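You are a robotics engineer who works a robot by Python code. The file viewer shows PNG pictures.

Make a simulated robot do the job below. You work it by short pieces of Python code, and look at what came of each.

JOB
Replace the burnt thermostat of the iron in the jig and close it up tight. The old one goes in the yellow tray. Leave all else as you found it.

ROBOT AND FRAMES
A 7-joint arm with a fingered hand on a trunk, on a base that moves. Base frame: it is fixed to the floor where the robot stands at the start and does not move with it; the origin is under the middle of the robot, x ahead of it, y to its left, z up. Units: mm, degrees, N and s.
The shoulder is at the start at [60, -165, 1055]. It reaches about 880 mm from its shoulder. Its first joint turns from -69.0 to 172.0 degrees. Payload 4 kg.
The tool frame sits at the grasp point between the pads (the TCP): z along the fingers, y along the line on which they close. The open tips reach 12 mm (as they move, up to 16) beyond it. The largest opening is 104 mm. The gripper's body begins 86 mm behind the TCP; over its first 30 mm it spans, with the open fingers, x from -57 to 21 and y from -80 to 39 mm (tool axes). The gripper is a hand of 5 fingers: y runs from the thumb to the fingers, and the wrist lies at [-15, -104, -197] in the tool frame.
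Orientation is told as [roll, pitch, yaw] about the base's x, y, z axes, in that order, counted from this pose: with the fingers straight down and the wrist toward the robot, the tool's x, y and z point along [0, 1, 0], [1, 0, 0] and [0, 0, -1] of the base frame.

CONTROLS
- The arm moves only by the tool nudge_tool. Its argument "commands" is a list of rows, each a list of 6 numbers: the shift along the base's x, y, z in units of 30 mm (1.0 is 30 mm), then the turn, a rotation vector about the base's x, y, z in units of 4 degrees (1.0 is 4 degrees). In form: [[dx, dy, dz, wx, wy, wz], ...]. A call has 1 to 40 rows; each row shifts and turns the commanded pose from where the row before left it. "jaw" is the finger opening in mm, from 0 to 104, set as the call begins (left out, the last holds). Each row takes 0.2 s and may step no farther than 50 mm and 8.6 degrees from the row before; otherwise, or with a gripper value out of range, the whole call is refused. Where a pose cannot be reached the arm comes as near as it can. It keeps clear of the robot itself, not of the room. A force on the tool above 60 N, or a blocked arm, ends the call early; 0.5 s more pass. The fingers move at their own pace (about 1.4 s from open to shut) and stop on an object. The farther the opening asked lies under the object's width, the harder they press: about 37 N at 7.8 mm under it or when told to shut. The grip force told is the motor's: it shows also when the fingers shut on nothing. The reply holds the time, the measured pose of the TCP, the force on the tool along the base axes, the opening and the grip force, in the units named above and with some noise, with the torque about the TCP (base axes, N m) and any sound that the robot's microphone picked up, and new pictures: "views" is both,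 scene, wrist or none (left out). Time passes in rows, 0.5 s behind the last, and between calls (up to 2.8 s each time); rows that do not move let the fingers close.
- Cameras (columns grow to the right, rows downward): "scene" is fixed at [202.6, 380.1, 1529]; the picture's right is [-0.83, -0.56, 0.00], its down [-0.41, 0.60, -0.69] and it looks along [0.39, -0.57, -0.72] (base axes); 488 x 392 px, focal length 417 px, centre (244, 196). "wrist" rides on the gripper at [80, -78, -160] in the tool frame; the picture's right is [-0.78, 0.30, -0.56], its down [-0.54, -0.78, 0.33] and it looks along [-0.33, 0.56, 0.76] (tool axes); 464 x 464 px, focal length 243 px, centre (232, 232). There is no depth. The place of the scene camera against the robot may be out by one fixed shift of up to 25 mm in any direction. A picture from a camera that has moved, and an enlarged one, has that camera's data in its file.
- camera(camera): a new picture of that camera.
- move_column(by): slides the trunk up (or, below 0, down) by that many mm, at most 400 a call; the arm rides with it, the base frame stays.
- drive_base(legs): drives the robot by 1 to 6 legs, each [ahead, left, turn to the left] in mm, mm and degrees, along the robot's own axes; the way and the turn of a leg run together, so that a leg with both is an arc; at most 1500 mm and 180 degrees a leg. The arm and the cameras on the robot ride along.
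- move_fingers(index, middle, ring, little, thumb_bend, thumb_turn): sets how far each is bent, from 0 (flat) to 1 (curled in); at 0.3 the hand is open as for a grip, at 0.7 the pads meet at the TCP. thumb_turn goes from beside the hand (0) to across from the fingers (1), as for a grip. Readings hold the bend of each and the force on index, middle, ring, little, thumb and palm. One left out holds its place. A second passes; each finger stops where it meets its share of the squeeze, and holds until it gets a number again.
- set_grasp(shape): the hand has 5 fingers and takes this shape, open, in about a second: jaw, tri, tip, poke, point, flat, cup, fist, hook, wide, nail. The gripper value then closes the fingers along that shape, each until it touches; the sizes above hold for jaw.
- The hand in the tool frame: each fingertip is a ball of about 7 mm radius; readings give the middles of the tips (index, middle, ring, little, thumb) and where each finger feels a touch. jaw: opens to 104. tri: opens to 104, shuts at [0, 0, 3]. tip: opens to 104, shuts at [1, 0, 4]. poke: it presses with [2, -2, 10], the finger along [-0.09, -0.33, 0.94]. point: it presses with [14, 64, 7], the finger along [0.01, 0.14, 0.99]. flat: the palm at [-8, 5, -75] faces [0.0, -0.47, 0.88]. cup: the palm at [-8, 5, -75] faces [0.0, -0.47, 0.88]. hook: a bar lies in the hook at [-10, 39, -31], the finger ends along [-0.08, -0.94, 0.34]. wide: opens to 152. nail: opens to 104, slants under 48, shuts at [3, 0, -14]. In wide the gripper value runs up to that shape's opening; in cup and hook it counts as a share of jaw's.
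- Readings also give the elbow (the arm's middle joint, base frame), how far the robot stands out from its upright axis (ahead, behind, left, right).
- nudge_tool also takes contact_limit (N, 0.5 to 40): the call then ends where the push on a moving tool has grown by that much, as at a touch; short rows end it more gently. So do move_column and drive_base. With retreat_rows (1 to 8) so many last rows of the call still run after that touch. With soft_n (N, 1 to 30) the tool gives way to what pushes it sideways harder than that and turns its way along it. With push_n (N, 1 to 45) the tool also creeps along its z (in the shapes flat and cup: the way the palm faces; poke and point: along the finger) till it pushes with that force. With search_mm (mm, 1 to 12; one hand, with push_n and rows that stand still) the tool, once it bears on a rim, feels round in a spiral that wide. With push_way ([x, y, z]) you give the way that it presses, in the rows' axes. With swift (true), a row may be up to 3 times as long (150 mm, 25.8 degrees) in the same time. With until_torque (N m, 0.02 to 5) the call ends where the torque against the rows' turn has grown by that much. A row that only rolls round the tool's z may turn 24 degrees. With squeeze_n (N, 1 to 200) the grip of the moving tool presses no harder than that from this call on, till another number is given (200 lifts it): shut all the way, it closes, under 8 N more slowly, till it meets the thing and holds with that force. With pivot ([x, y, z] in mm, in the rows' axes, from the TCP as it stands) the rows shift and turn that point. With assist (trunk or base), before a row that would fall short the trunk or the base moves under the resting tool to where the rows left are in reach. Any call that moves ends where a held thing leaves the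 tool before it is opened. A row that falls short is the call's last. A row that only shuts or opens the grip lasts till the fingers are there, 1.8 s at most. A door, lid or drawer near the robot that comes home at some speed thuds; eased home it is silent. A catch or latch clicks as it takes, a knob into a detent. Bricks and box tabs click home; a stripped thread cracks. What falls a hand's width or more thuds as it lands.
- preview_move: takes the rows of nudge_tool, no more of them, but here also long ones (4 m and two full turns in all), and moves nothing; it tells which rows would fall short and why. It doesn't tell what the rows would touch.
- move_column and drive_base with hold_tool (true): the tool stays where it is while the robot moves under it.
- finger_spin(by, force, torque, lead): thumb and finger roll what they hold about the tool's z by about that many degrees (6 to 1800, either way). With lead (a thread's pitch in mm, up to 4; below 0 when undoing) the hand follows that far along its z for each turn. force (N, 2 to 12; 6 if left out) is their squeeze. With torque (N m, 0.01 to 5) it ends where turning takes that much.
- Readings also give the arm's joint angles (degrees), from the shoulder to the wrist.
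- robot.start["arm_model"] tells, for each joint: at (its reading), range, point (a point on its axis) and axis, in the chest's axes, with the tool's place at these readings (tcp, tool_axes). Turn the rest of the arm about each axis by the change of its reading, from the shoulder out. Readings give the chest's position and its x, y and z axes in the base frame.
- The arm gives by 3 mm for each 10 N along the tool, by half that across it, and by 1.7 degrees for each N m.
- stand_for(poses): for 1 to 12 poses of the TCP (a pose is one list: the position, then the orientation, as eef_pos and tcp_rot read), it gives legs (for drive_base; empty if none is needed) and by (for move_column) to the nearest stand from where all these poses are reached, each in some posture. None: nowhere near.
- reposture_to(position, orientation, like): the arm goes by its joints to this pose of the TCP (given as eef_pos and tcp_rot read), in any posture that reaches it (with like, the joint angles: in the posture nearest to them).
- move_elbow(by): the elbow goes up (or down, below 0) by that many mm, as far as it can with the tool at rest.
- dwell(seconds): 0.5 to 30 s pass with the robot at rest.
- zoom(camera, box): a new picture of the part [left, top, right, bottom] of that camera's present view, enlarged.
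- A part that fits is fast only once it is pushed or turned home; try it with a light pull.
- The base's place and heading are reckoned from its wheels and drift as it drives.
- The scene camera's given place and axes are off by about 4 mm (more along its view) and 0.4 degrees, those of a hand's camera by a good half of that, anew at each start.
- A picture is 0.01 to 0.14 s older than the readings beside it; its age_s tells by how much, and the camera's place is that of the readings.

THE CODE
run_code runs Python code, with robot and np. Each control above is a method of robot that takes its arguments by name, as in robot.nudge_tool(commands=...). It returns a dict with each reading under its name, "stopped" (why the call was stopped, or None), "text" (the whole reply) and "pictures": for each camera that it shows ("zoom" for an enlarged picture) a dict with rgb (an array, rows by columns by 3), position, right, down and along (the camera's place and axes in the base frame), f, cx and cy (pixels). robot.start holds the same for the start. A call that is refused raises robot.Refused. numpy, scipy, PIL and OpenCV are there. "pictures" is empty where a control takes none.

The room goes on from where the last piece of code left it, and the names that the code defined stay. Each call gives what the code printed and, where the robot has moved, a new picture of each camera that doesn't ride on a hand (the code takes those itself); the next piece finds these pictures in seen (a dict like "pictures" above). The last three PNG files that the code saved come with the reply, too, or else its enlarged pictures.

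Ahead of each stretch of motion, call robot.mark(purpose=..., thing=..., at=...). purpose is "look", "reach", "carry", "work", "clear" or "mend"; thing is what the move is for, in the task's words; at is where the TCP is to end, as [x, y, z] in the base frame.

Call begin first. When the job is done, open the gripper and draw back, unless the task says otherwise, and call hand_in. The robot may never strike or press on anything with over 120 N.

Request:
begin()

```text
The code runs in /workdir/runs/start0.
time: 0.0
eef_pos: [274.5, 150.4, 948.7]
tcp_rot: [-0.1, 0.1, 0.1]
force: [-0.5, 0.0, 0.7]
wrist_torque: [0.01, -0.01, 0.0]
finger_gap: 103.9
grip_force: 0.1
shape: jaw
bend: [0.3, 0.3, 0.3, 0.3, 0.3, 0.97]
finger forces: [0.0, 0.0, 0.0, 0.0, 0.1, 0.1]
fingertips: [[6.3, 57.7, 3.6], [-10.7, 59.0, 4.2], [-28.0, 58.9, -0.2], [-42.9, 56.6, -18.8], [0.2, -59.1, 2.1]]
joint angles: [116.9, -5.5, -83.5, 126.6, -93.8, 101.9, -48.9]
elbow: [358.9, -112.7, 1208.5]
trunk travel left (down, up): [-550.0, 360.0]
robot x, y, heading: [2.4, 3.3, -0.1]
stands out: [442.0, 240.0, 240.0, 240.0]
chest position: [2.0, -0.4, 1055.8]
chest axes: [[1.0, 0.0, -0.0019], [0.0, 1.0, 0.0004], [0.0019, -0.0004, 1.0]]
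at 0 s; pictures: scene
```

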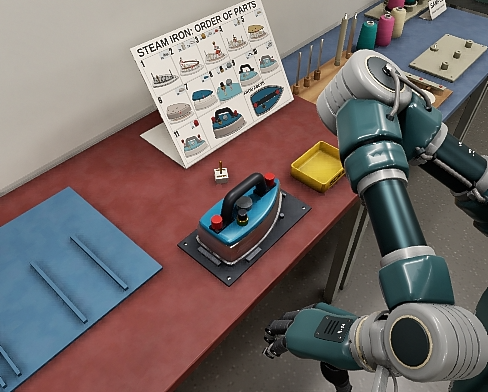

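```python
print(robot.start.keys())
for k,v in robot.start.items():
    if k not in('pictures','text'): print(k,v)
from PIL import Image
def save(p,name,scale=1):
    im=Image.fromarray(p['rgb'].astype('uint8'))
    if scale!=1: im=im.resize((int(im.width*scale),int(im.height*scale)),Image.LANCZOS)
    im.save(name)
r=robot.zoom(camera='scene',box=[125,0,305,170]); print({k:v for k,v in r['pictures']['zoom'].items() if k!='rgb'}, r['pictures']['zoom']['rgb'].shape)
save(r['pictures']['zoom'],'a.png',2)
r=robot.zoom(camera='scene',box=[170,150,320,290]); save(r['pictures']['zoom'],'b.png',2)
r=robot.camera(camera='wrist'); save(r['pictures']['wrist'],'c.png',2)
print({k:v for k,v in r['pictures']['wrist'].items() if k!='rgb'})
```

```text
dict_keys(['stopped', 'text', 'time', 'eef_pos', 'tcp_rot', 'force', 'wrist_torque', 'finger_gap', 'grip_force', 'shape', 'bend', 'finger forces', 'fingertips', 'joint angles', 'elbow', 'trunk travel left (down, up)', 'robot x, y, heading', 'stands out', 'chest position', 'chest axes', 'pictures', 'arm_model'])
stopped None
time 0.0
eef_pos [274.5, 150.4, 948.7]
tcp_rot [-0.1, 0.1, 0.1]
force [-0.5, 0.0, 0.7]
wrist_torque [0.01, -0.01, 0.0]
finger_gap 103.9
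grip_force 0.1
shape jaw
bend [0.3, 0.3, 0.3, 0.3, 0.3, 0.97]
finger forces [0.0, 0.0, 0.0, 0.0, 0.1, 0.1]
fingertips [[6.3, 57.7, 3.6], [-10.7, 59.0, 4.2], [-28.0, 58.9, -0.2], [-42.9, 56.6, -18.8], [0.2, -59.1, 2.1]]
joint angles [116.9, -5.5, -83.5, 126.6, -93.8, 101.9, -48.9]
elbow [358.9, -112.7, 1208.5]
trunk travel left (down, up) [-550.0, 360.0]
robot x, y, heading [2.4, 3.3, -0.1]
stands out [442.0, 240.0, 240.0, 240.0]
chest position [2.0, -0.4, 1055.8]
chest axes [[1.0, 0.0, -0.0019], [0.0, 1.0, 0.0004], [0.0019, -0.0004, 1.0]]
arm_model {'at': [116.87, -5.51, -83.55, 126.61, -93.82, 101.93, -48.88], 'range': [[-66.0, 170.0], [-23.0, 147.0], [-147.0, 147.0], [2.0, 144.0], [-164.0, 164.0], [-115.0, 115.0], [-172.0, 172.0]], 'point': [[58.0, -94.6, 0.1], [58.0, -164.6, 0.1], [148.5, -154.8, 46.1], [356.9, -112.1, 154.7], [304.1, -23.3, 139.7], [165.3, 137.0, 91.0], [198.5, 137.0, 47.1]], 'axis': [[0.0, -1.0, 0.0004], [0.4536, -0.0004, -0.8912], [0.8871, 0.0962, 0.4515], [-0.4411, -0.1115, 0.8905], [-0.6382, 0.7366, -0.2239], [-0.6002, -0.6582, -0.4545], [0.6037, 0.0001, -0.7972]], 'slides': [False, False, False, False, False, False, False], 'tcp': [270.2, 152.0, -106.0], 'tool_axes': [[-0.0005, 1.0, -0.0003], [1.0, 0.0005, 0.0023], [0.0023, -0.0003, -1.0]]}
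{'position': array([ 202.6,  380.1, 1529. ]), 'right': array([-0.8277, -0.5611,  0.    ]), 'down': array([-0.4057,  0.5984, -0.6908]), 'along': array([ 0.3877, -0.5718, -0.723 ]), 'f': 960.7, 'cx': 310.9, 'cy': 452.0, 'age_s': 0.102} (392, 488, 3)
{'position': array([ 195.3,  231.5, 1108.5]), 'right': array([ 0.2978, -0.776 ,  0.556 ]), 'down': array([-0.7767, -0.5356, -0.3313]), 'along': array([ 0.5549, -0.3332, -0.7623]), 'f': 243.0, 'cx': 232.0, 'cy': 232.0, 'age_s': 0.047}
at 0 s; pictures: a.png, b.png, c.png
```

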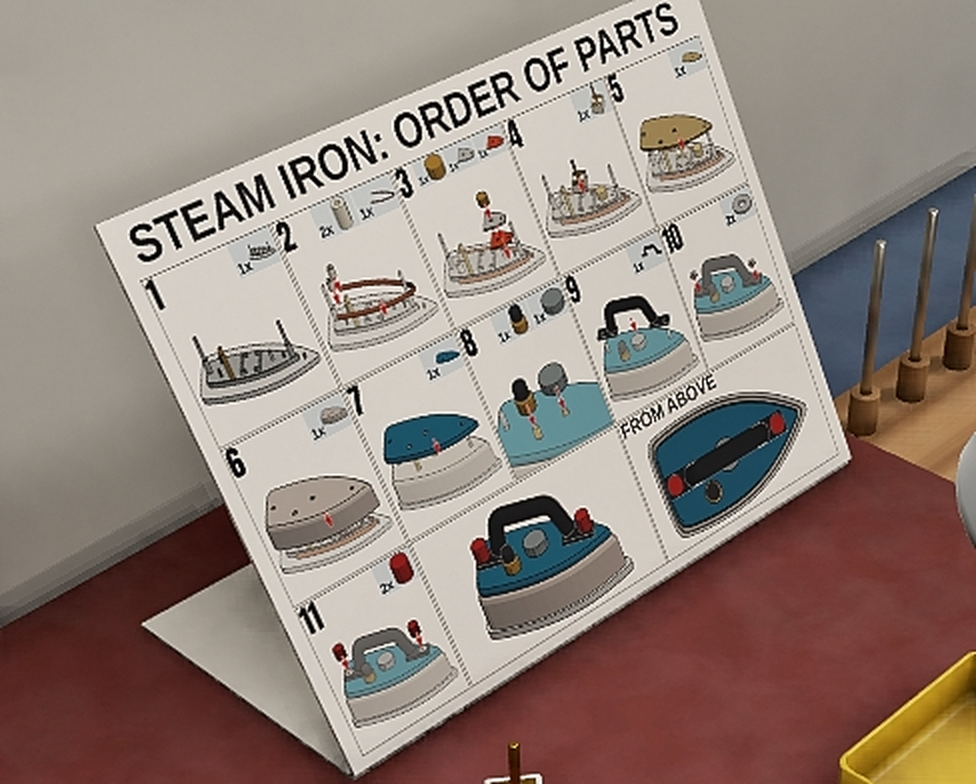

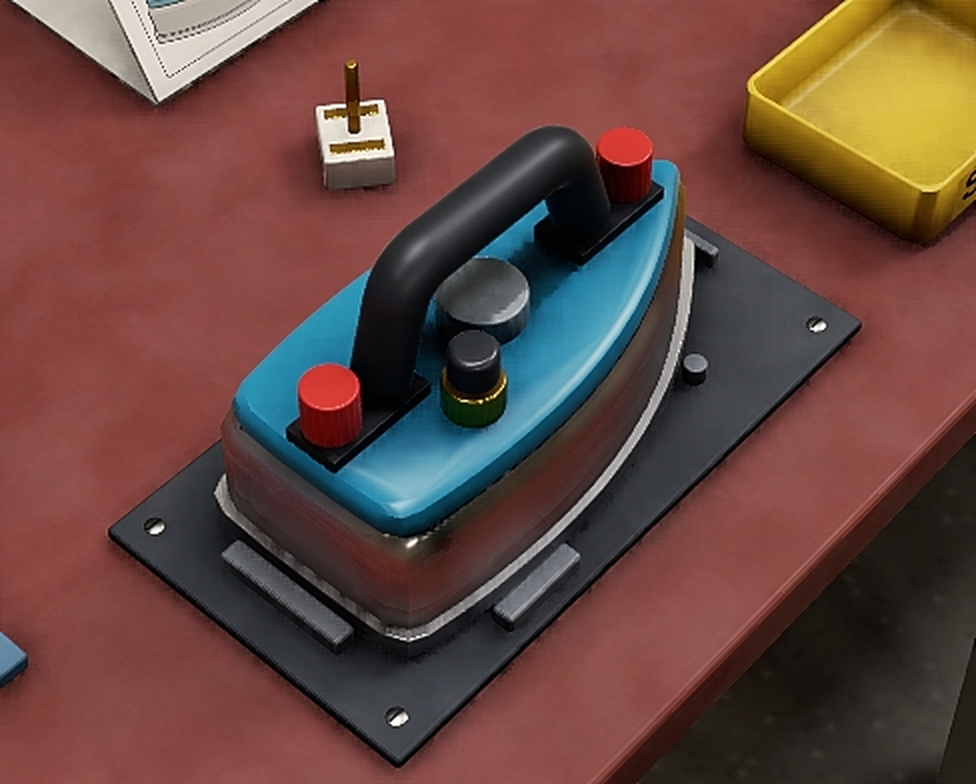

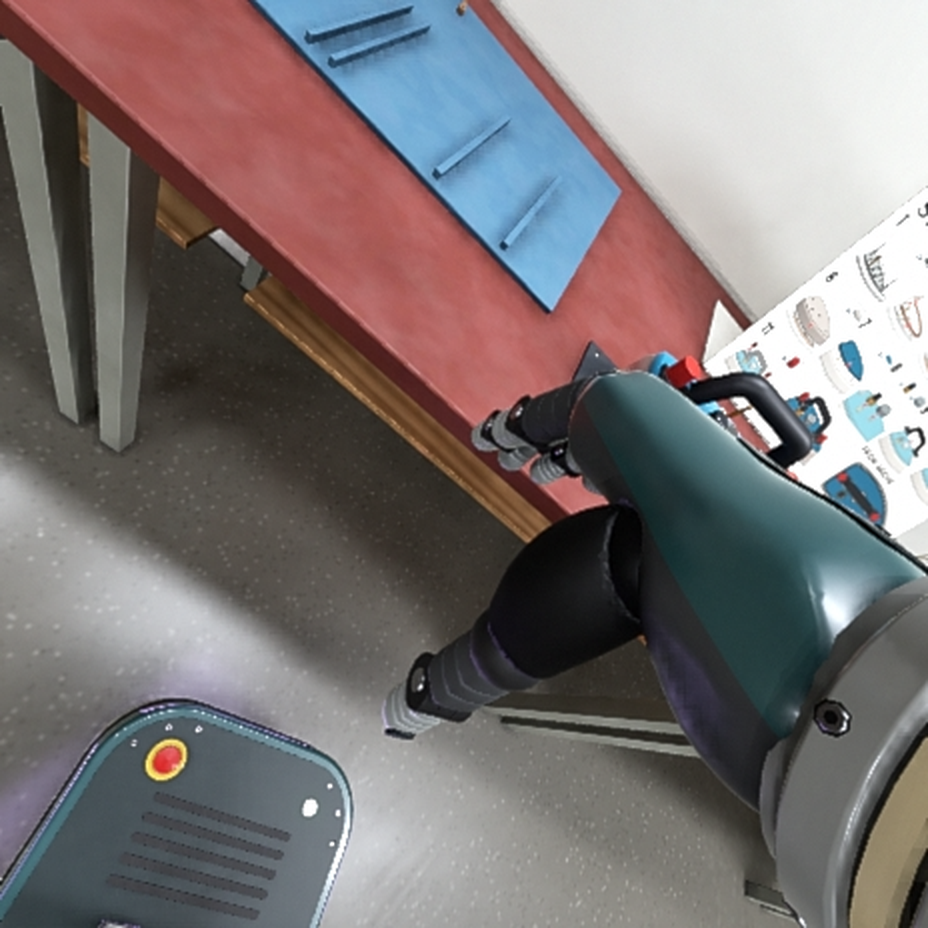

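```python
def Z(cam,box,name,scale=2):
    r=robot.zoom(camera=cam,box=[float(b) for b in box]); p=r['pictures']['zoom']; save(p,name,scale); return p
Z('scene',[140,35,220,100],'a.png',2.5)
Z('scene',[200,5,280,70],'b.png',2.5)
Z('scene',[205,50,285,115],'c.png',2.5)
```

```text
at 0 s; pictures: a.png, b.png, c.png
```

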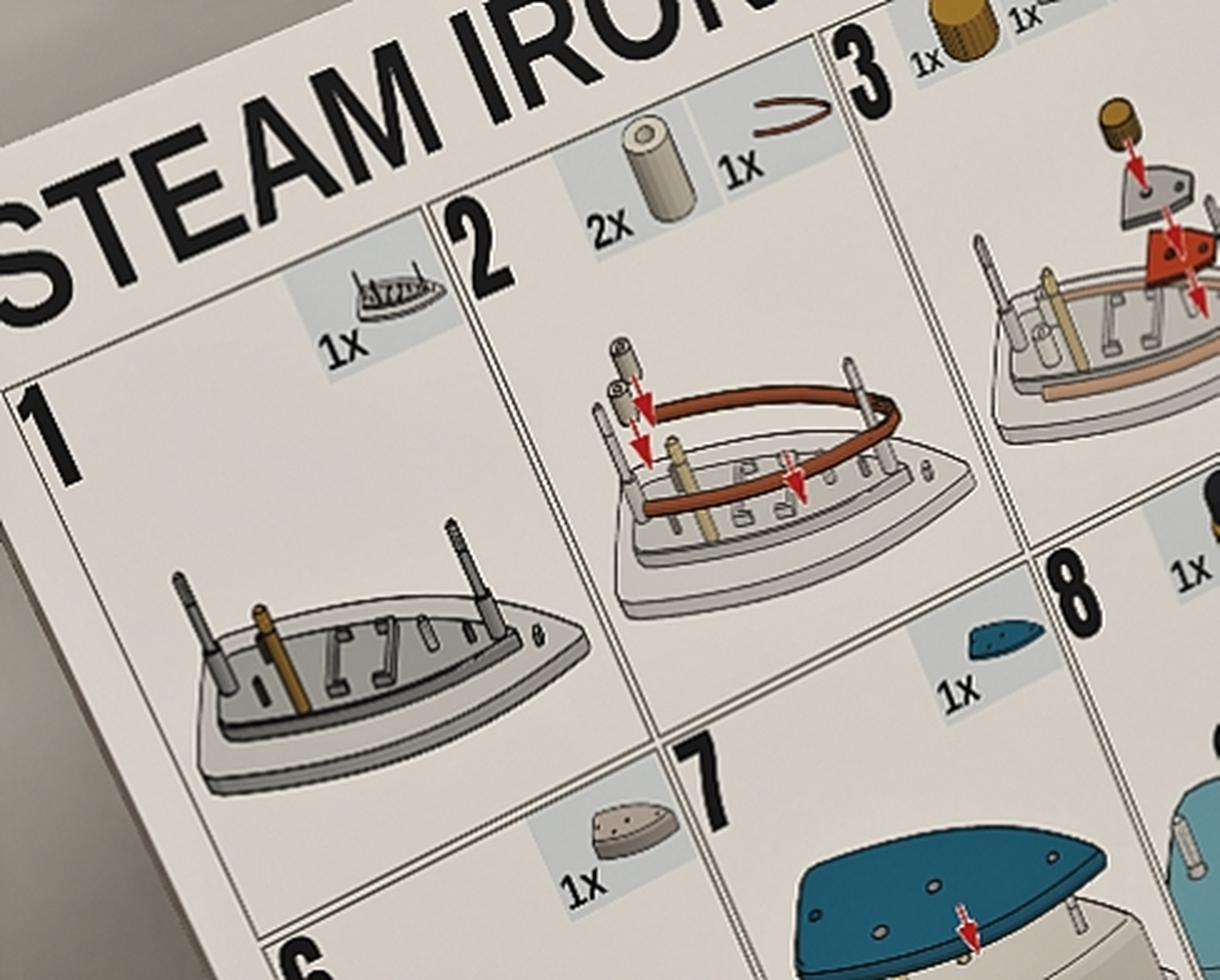

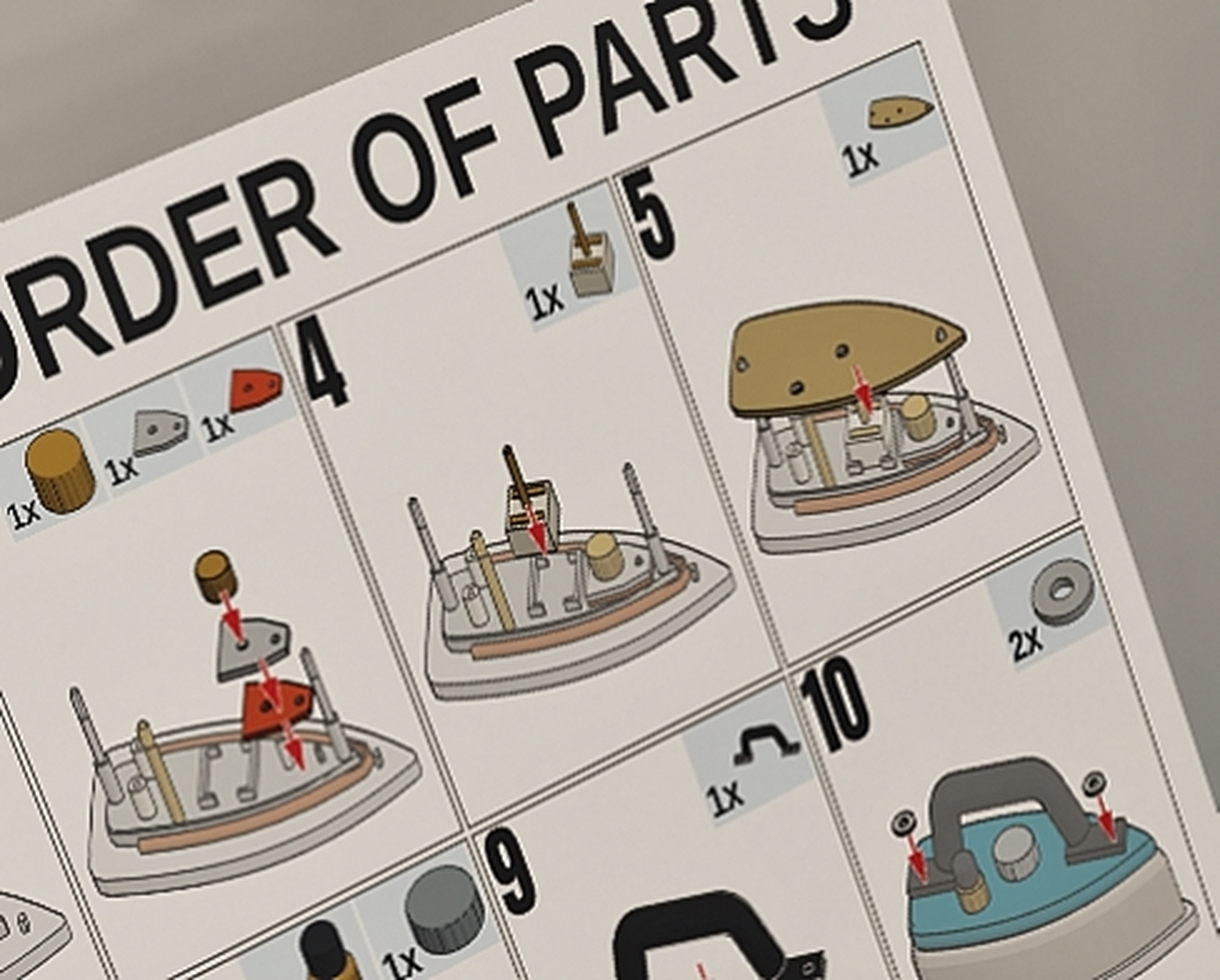

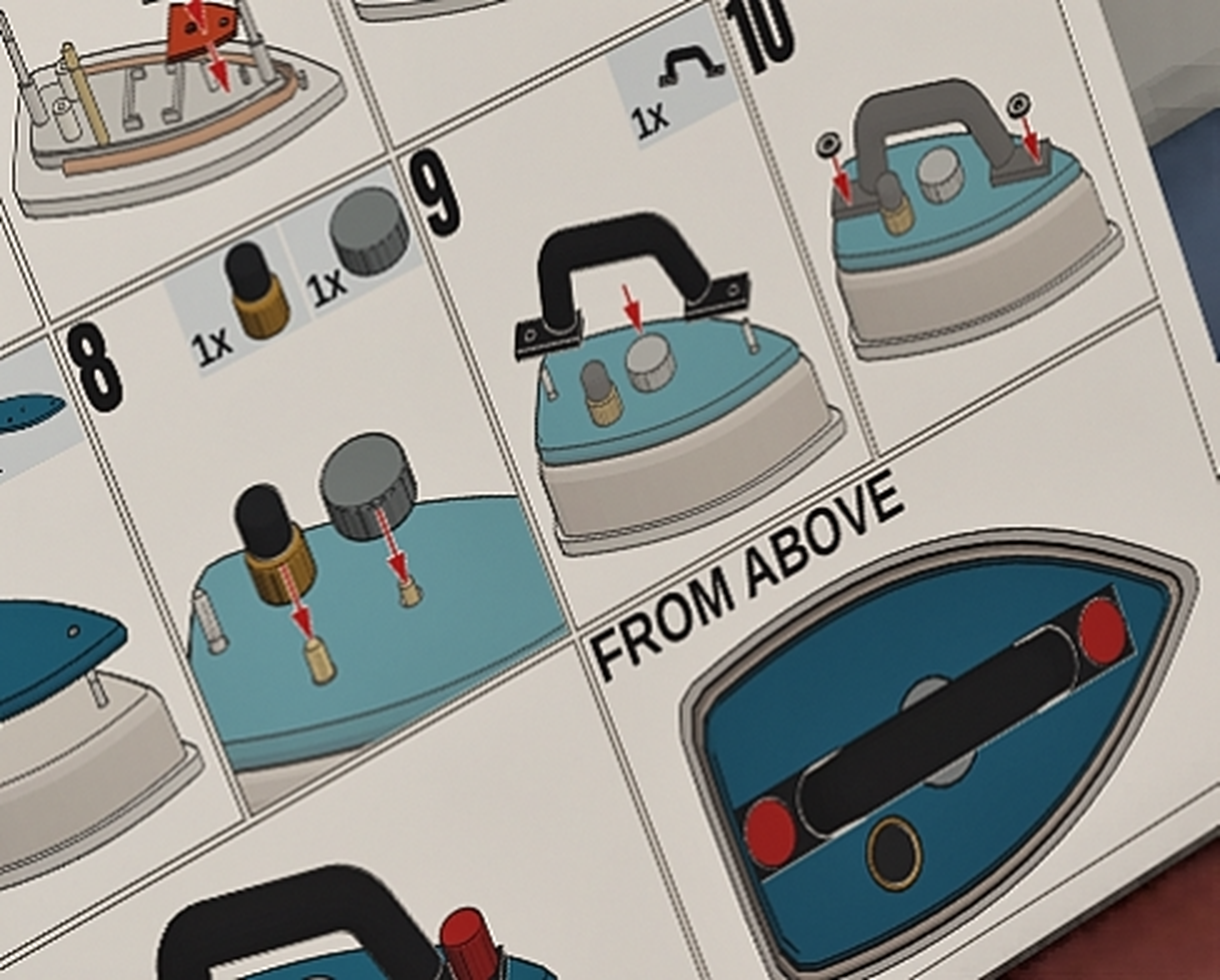

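```python
Z('scene',[155,95,235,165],'a.png',2.5)
Z('scene',[0,170,200,392],'b.png',2.5)
Z('scene',[270,0,488,200],'c.png',2.5)
```

```text
at 0 s; pictures: a.png, b.png, c.png
```

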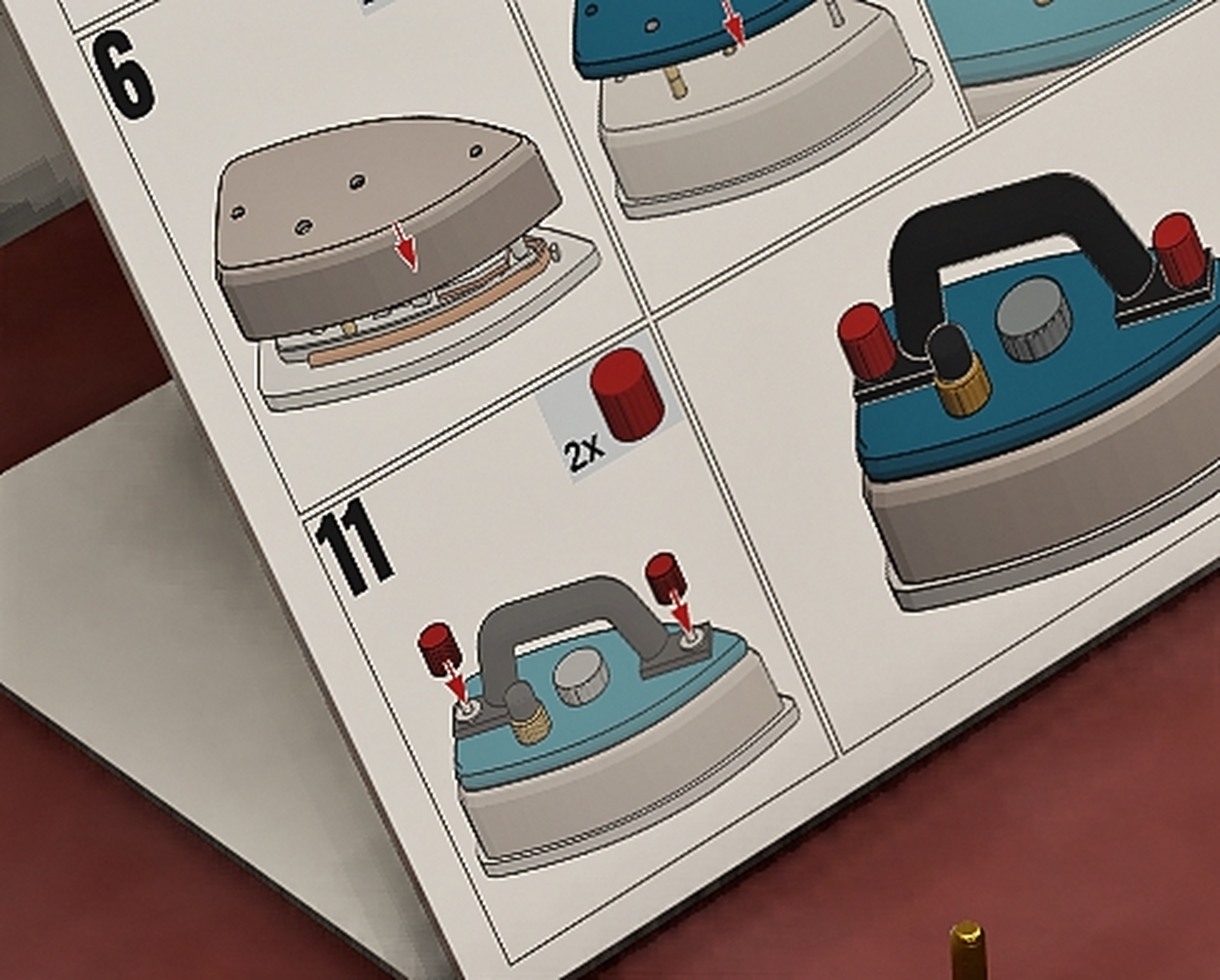

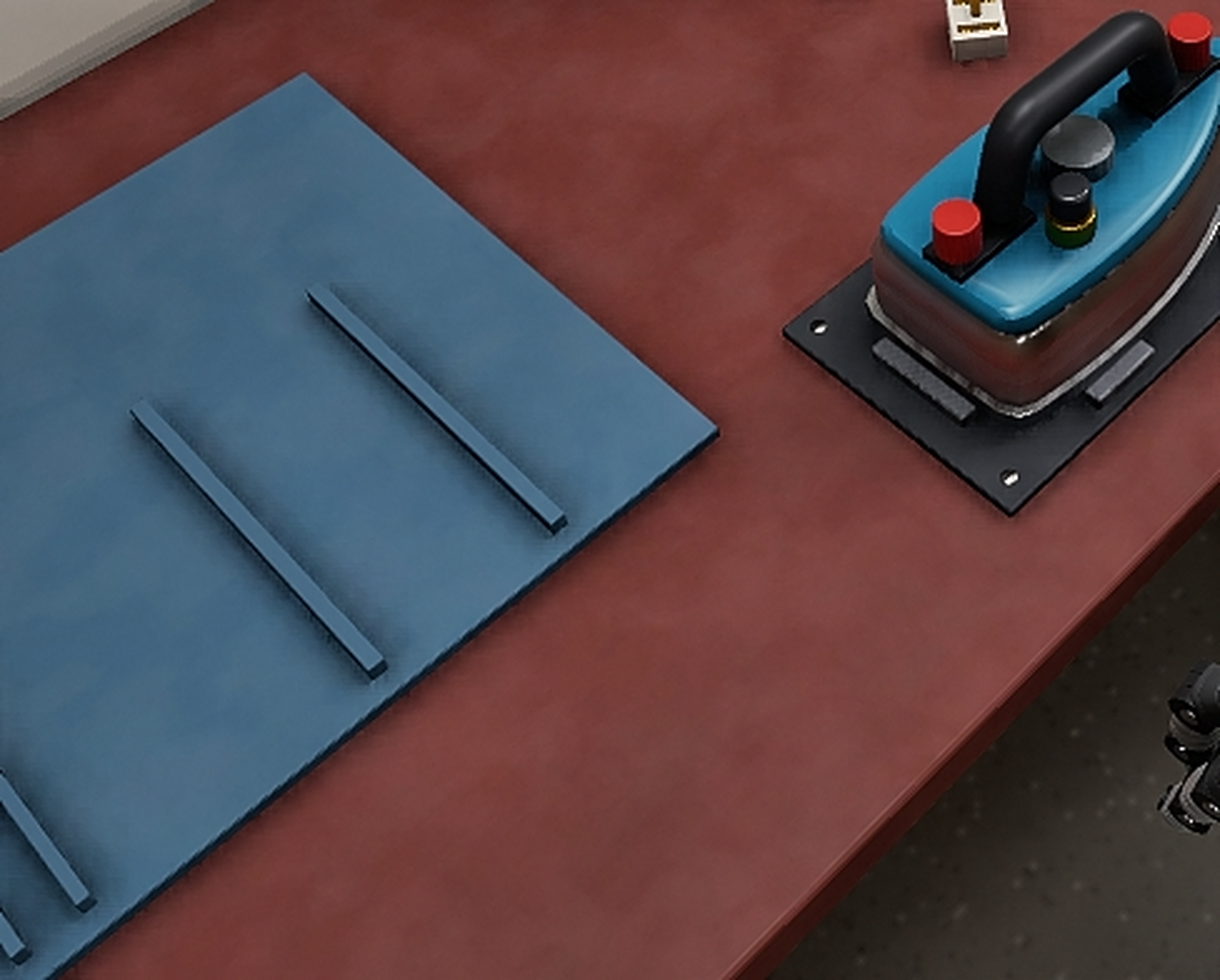

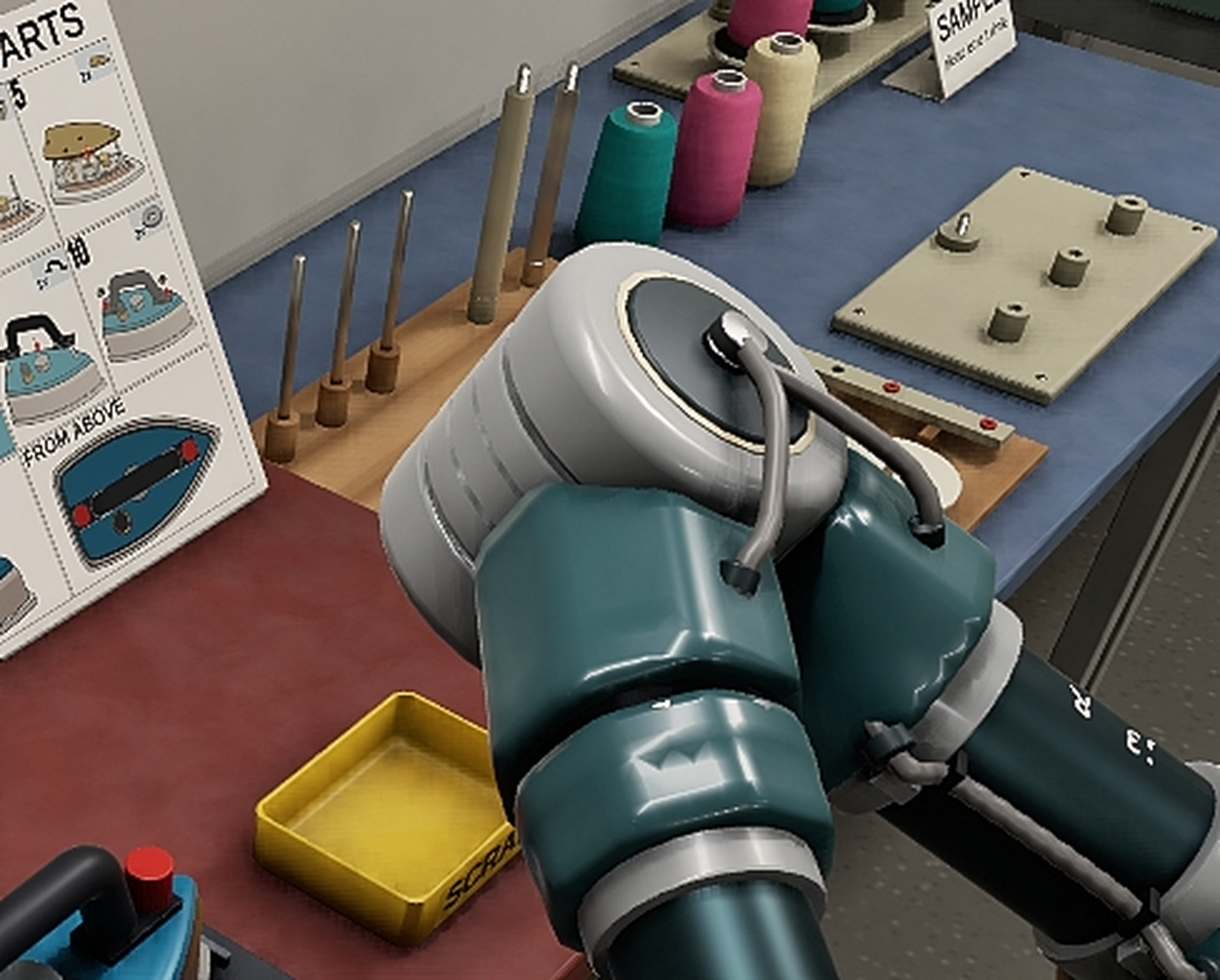

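```python
S0=robot.camera(camera='scene')['pictures']['scene']
W0=robot.camera(camera='wrist')['pictures']['wrist']
zw1=Z('wrist',[120,0,320,170],'a.png',2.2)
zw2=Z('wrist',[270,150,420,300],'b.png',2.2)
zw3=Z('wrist',[190,0,270,60],'c.png',2)
print(zw1['rgb'].shape, {k:v for k,v in zw1.items() if k!='rgb'})
```

```text
(464, 464, 3) {'position': array([ 195.3,  231.5, 1108.5]), 'right': array([ 0.2978, -0.776 ,  0.556 ]), 'down': array([-0.7767, -0.5356, -0.3313]), 'along': array([ 0.5549, -0.3332, -0.7623]), 'f': 563.7, 'cx': 259.8, 'cy': 538.2, 'age_s': 0.047}
at 0 s; pictures: a.png, b.png, c.png
```

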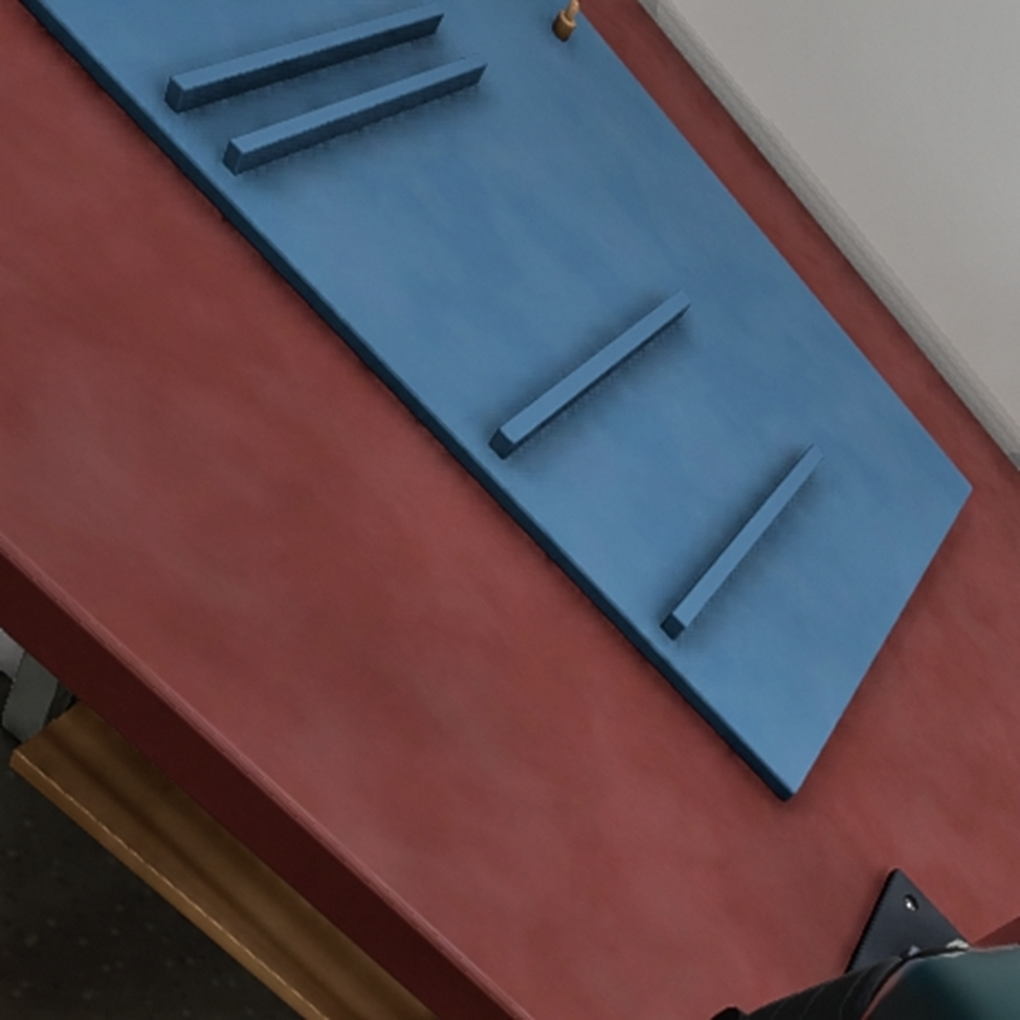

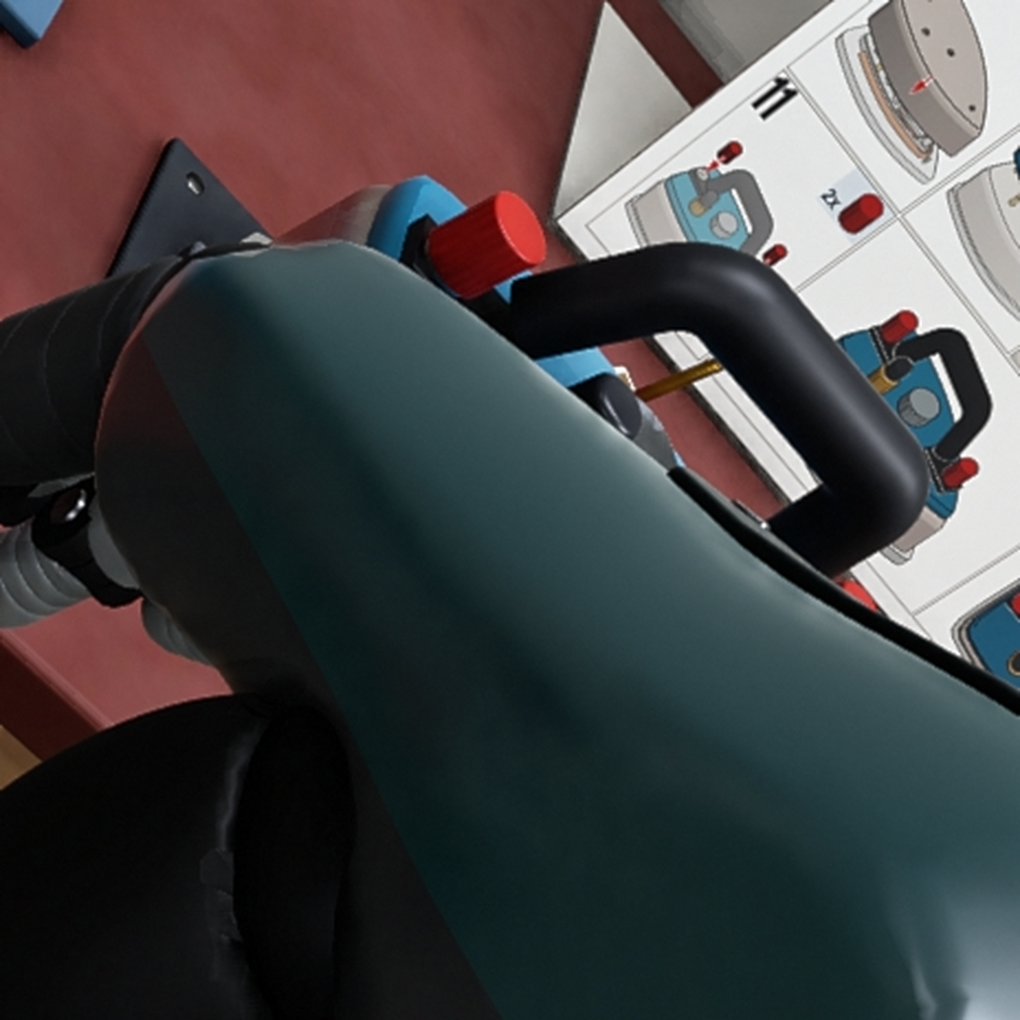

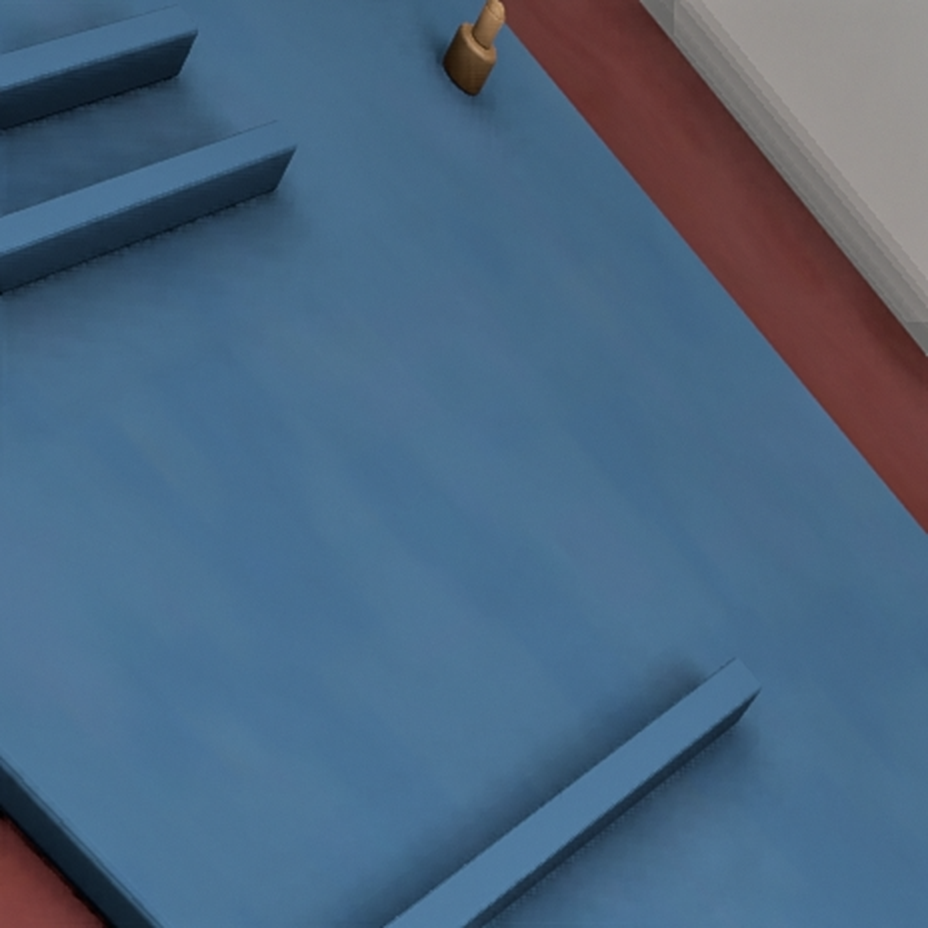

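```python
from scipy.spatial.transform import Rotation as Rot
from PIL import ImageDraw
import cv2
def ray(p,u,v,s=1):
    # u,v in a picture scaled by s
    u=u/s; v=v/s
    d=p['along']+p['right']*(u-p['cx'])/p['f']+p['down']*(v-p['cy'])/p['f']
    return np.array(p['position'],float), d/np.linalg.norm(d)
def onz(p,u,v,z,s=1):
    o,d=ray(p,u,v,s); return o+d*(z-o[2])/d[2]
def proj(p,X,s=1):
    X=np.array(X,float)-p['position']
    a=X@p['along']
    return np.stack([(X@p['right'])/a*p['f']+p['cx'],(X@p['down'])/a*p['f']+p['cy']],-1)*s
def tri(rays):
    A=np.zeros((3,3));b=np.zeros(3)
    for o,d in rays:
        M=np.eye(3)-np.outer(d,d);A+=M;b+=M@o
    X=np.linalg.solve(A,b)
    return X,[round(float(np.linalg.norm(np.cross(X-o,d))),2) for o,d in rays]
np.set_printoptions(precision=1,suppress=True,linewidth=160)
zs1=Z('scene',[0,170,200,392],'x.png',2.5)
zs2=Z('scene',[170,150,320,290],'x.png',2)
pairs={'matnear':((zs1,718,430,2.5),(zw1,790,793,2.2)),
'matfar':((zs1,304,73,2.5),(zw1,971,488,2.2)),
'rail1near':((zs1,561,521,2.5),(zw1,675,621,2.2)),
'rail1far':((zs1,313,288,2.5),(zw1,817,450,2.2)),
'rail2near':((zs1,378,667,2.5),(zw1,503,436,2.2)),
'rail2far':((zs1,136,402,2.5),(zw1,685,297,2.2)),
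'rail3near':((zs1,87,899,2.5),(zw1,236,146,2.2)),
'rail4near':((zs1,22,950,2.5),(zw1,176,82,2.2)),
'screw':((zs2,154,526,2),(zw2,195,183,2.2)),
'nutrear':((zs2,329,387,2),(zw2,520,229,2.2)),
}
for k,v in pairs.items():
    print(k,*tri([ray(*a) for a in v]))
```

```text
matnear [589.8  91.  849.6] [1.2, 1.2]
matfar [926.6  40.9 841.3] [0.53, 0.53]
rail1near [609.7 163.1 857. ] [0.42, 0.42]
rail1far [798.4 136.8 852. ] [0.72, 0.72]
rail2near [624.4 247.9 854.6] [2.61, 2.61]
rail2far [815.1 221.8 849.3] [1.88, 1.88]
rail3near [644.6 366.2 852.1] [4.84, 4.84]
rail4near [648.8 390.3 851.5] [4.86, 4.86]
screw [590.5  23.  848.9] [2.03, 2.03]
nutrear [529.2  -5.3 938.1] [3.72, 3.72]
at 0 s; pictures: x.png
```

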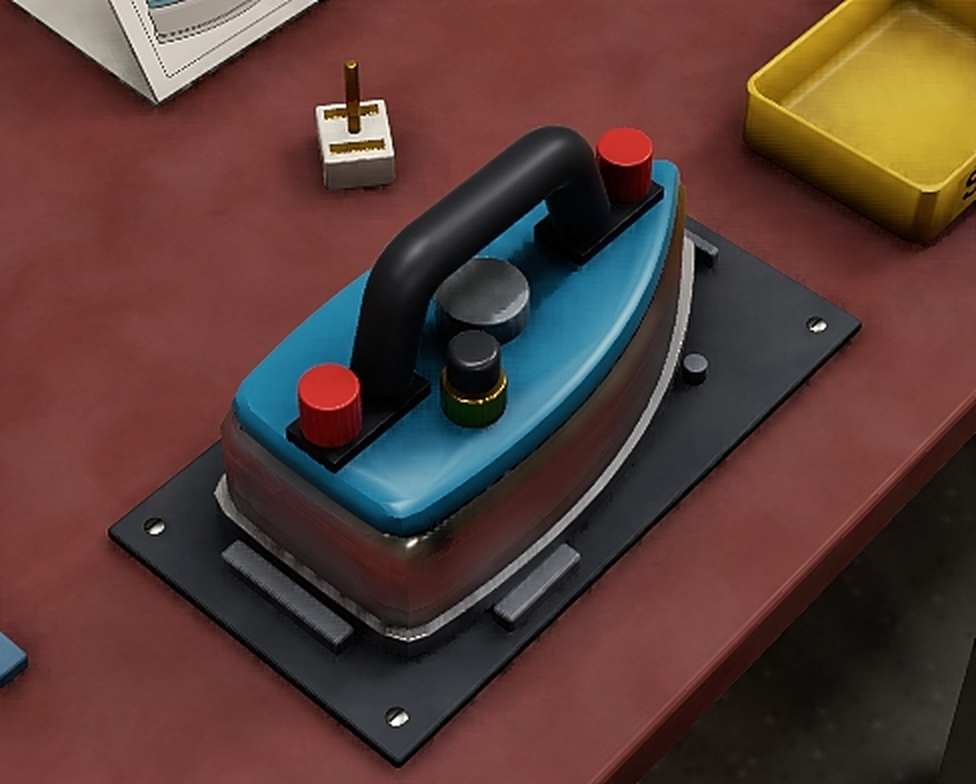

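```python
for n,(u,v,z) in {'nutfront':(624,147,938),'nutrear':(329,387,938),'dial':(482,287,925),'button':(473,349,945),'jigA':(108,532,849),'jigB':(398,764,849),'jigC':(862,323,849),'thermo':(358,175,843),'trayc':(925,238,843),'tray2':(747,140,843),'edge1':(600,780,843),'edge2':(976,415,843),'chart':(158,102,843)}.items():
    print(n,onz(zs2,u,v,z,2))
R0=np.array([[0,1,0],[1,0,0],[0,0,-1.]]).T
def Rtool(rot): return Rot.from_euler('xyz',rot,degrees=True).as_matrix()@R0
st=robot.start
zf=Z('scene',[250,300,370,392],'a.png',2.5)
im=Image.open('a.png');d=ImageDraw.Draw(im)
for t in st['fingertips']:
    X=np.array(st['eef_pos'])+Rtool(st['tcp_rot'])@np.array(t); u,v=proj(zf,X,2.5); d.ellipse([u-5,v-5,u+5,v+5],outline='red'); print(X,u,v)
im.save('a.png')
zt=Z('scene',[200,150,245,190],'b.png',2)
zn=Z('scene',[200,200,260,250],'c.png',2.5)
```

```text
nutfront [ 508.  -162.9  938. ]
nutrear [528.3  -9.4 938. ]
dial [518.5 -85.6 925. ]
button [494.7 -45.1 945. ]
jigA [602.4  32.3 849. ]
jigB [459.3  51.7 849. ]
jigC [ 424.  -211.9  849. ]
thermo [ 640.8 -172.9  843. ]
trayc [ 426.5 -273.5  843. ]
tray2 [ 515.9 -283.4  843. ]
edge1 [402.   15.8 843. ]
edge2 [ 367.7 -199.4  843. ]
chart [ 739.6 -160.7  843. ]
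[332.2 156.8 945. ] 66.3214459947359 520.3426596229633
[333.5 139.8 944.4] 122.61402562183213 422.0848489233444
[333.4 122.5 948.8] 187.54101423678577 314.807802264321
[331.2 107.6 967.5] 260.5431085487796 183.0259559488779
[215.4 150.5 946.7] 837.7146267678704 960.8694718657157
at 0 s; pictures: a.png, b.png, c.png
```

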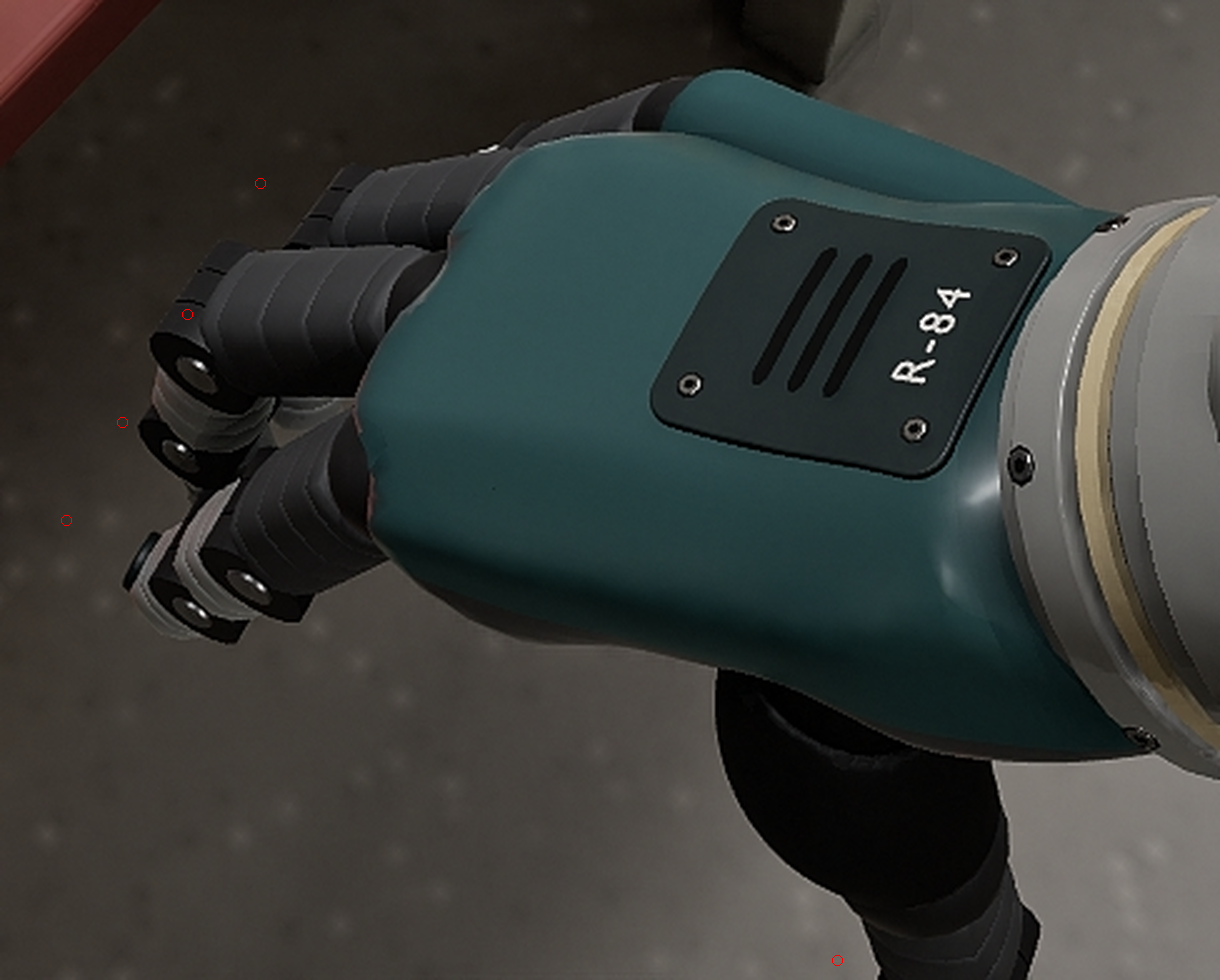

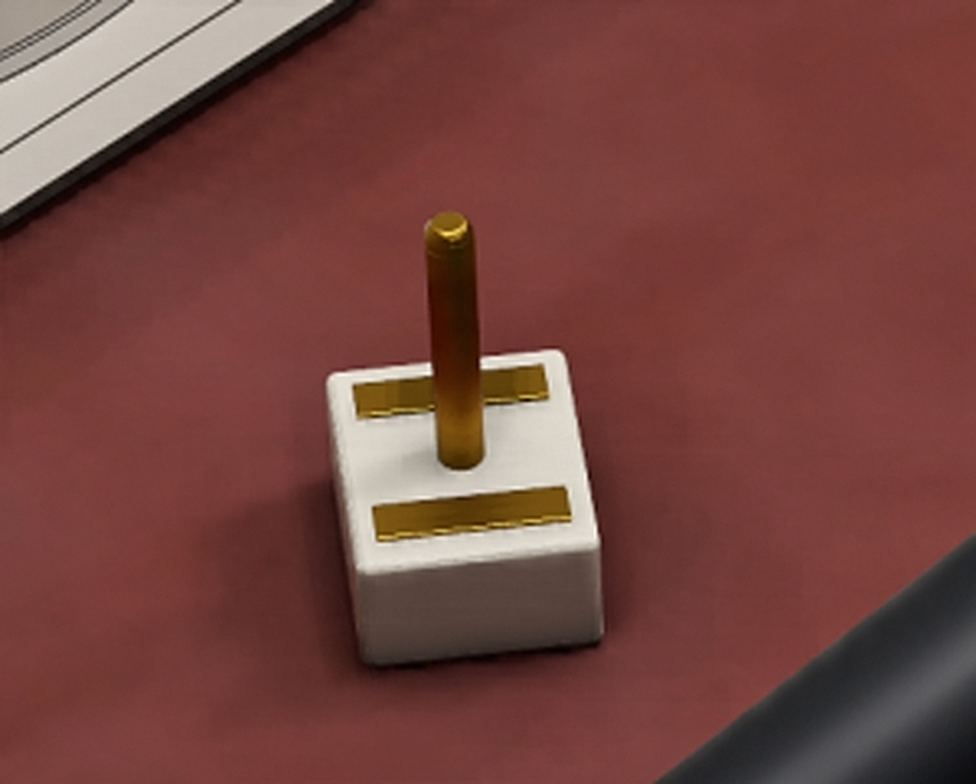

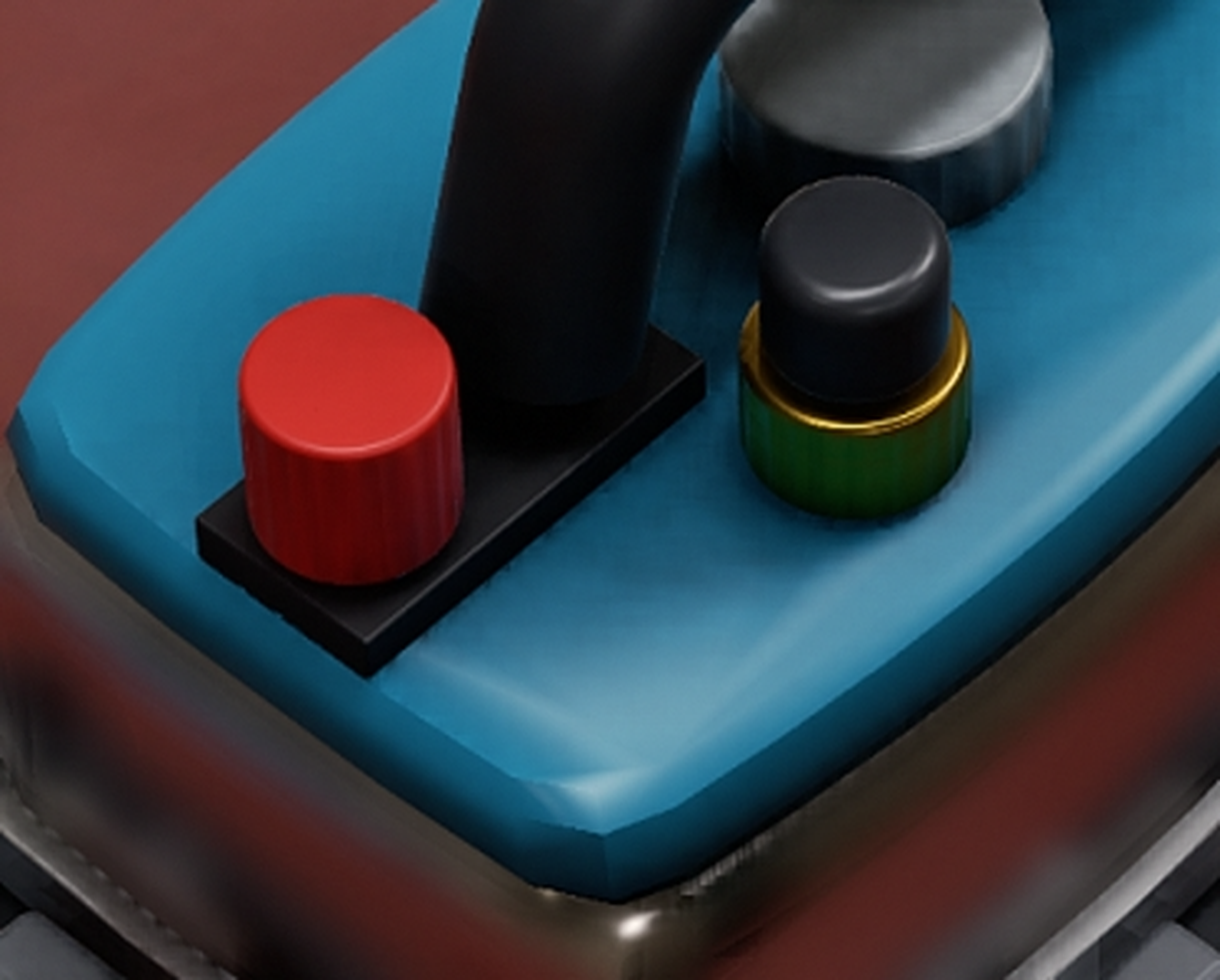

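```python
PICS={}
def ZZ(cam,X=None,uv=None,w=None,key=None):
    # 6x zoom centred on a 3D point or pixel
    if uv is None:
        p=robot.camera(camera=cam)['pictures'][cam]; uv=proj(p,X)
    W,H=(488,392) if cam=='scene' else (464,464)
    if w is None: w=W/6
    h=w*H/W
    u=min(max(uv[0],w/2),W-w/2); v=min(max(uv[1],h/2),H-h/2)
    r=robot.zoom(camera=cam,box=[float(u-w/2),float(v-h/2),float(u+w/2),float(v+h/2)]); p=r['pictures']['zoom']
    p['cam']=cam
    if key: PICS[key]=p
    return p
def sheet(ps,name,s=1.0,cols=2,gamma=1.0,grid=False):
    ims=[]
    for p in ps:
        a=p['rgb'].astype(float)/255
        im=Image.fromarray((a**gamma*255).astype('uint8')); im=im.resize((int(round(im.width*s)),int(round(im.height*s))),Image.LANCZOS); ims.append(im)
    W=max(i.width for i in ims);H=max(i.height for i in ims)
    rows=(len(ims)+cols-1)//cols
    o=Image.new('RGB',(W*min(cols,len(ims)),H*rows))
    for k,i in enumerate(ims): o.paste(i,((k%cols)*W,(k//cols)*H))
    o.save(name); return W,H
a=ZZ('wrist',uv=(345,185),key='w0a'); b=ZZ('wrist',uv=(280,150),key='w0b'); c=ZZ('wrist',uv=(285,105),key='w0c'); d=ZZ('wrist',uv=(240,95),key='w0d')
print(sheet([a,b,c,d],'a.png',1.25,gamma=0.8))
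a=ZZ('scene',uv=(170,255),key='s0a'); b=ZZ('scene',uv=(245,200),key='s0b'); c=ZZ('scene',uv=(60,230),key='s0c'); d=ZZ('scene',uv=(105,300),key='s0d')
print(sheet([a,b,c,d],'b.png',1.25,gamma=0.8))
print(onz(zw1,563,35,848,2.2))
```

```text
(580, 580)
(610, 490)
[917.2 327.  848. ]
at 0 s; pictures: a.png, b.png
```

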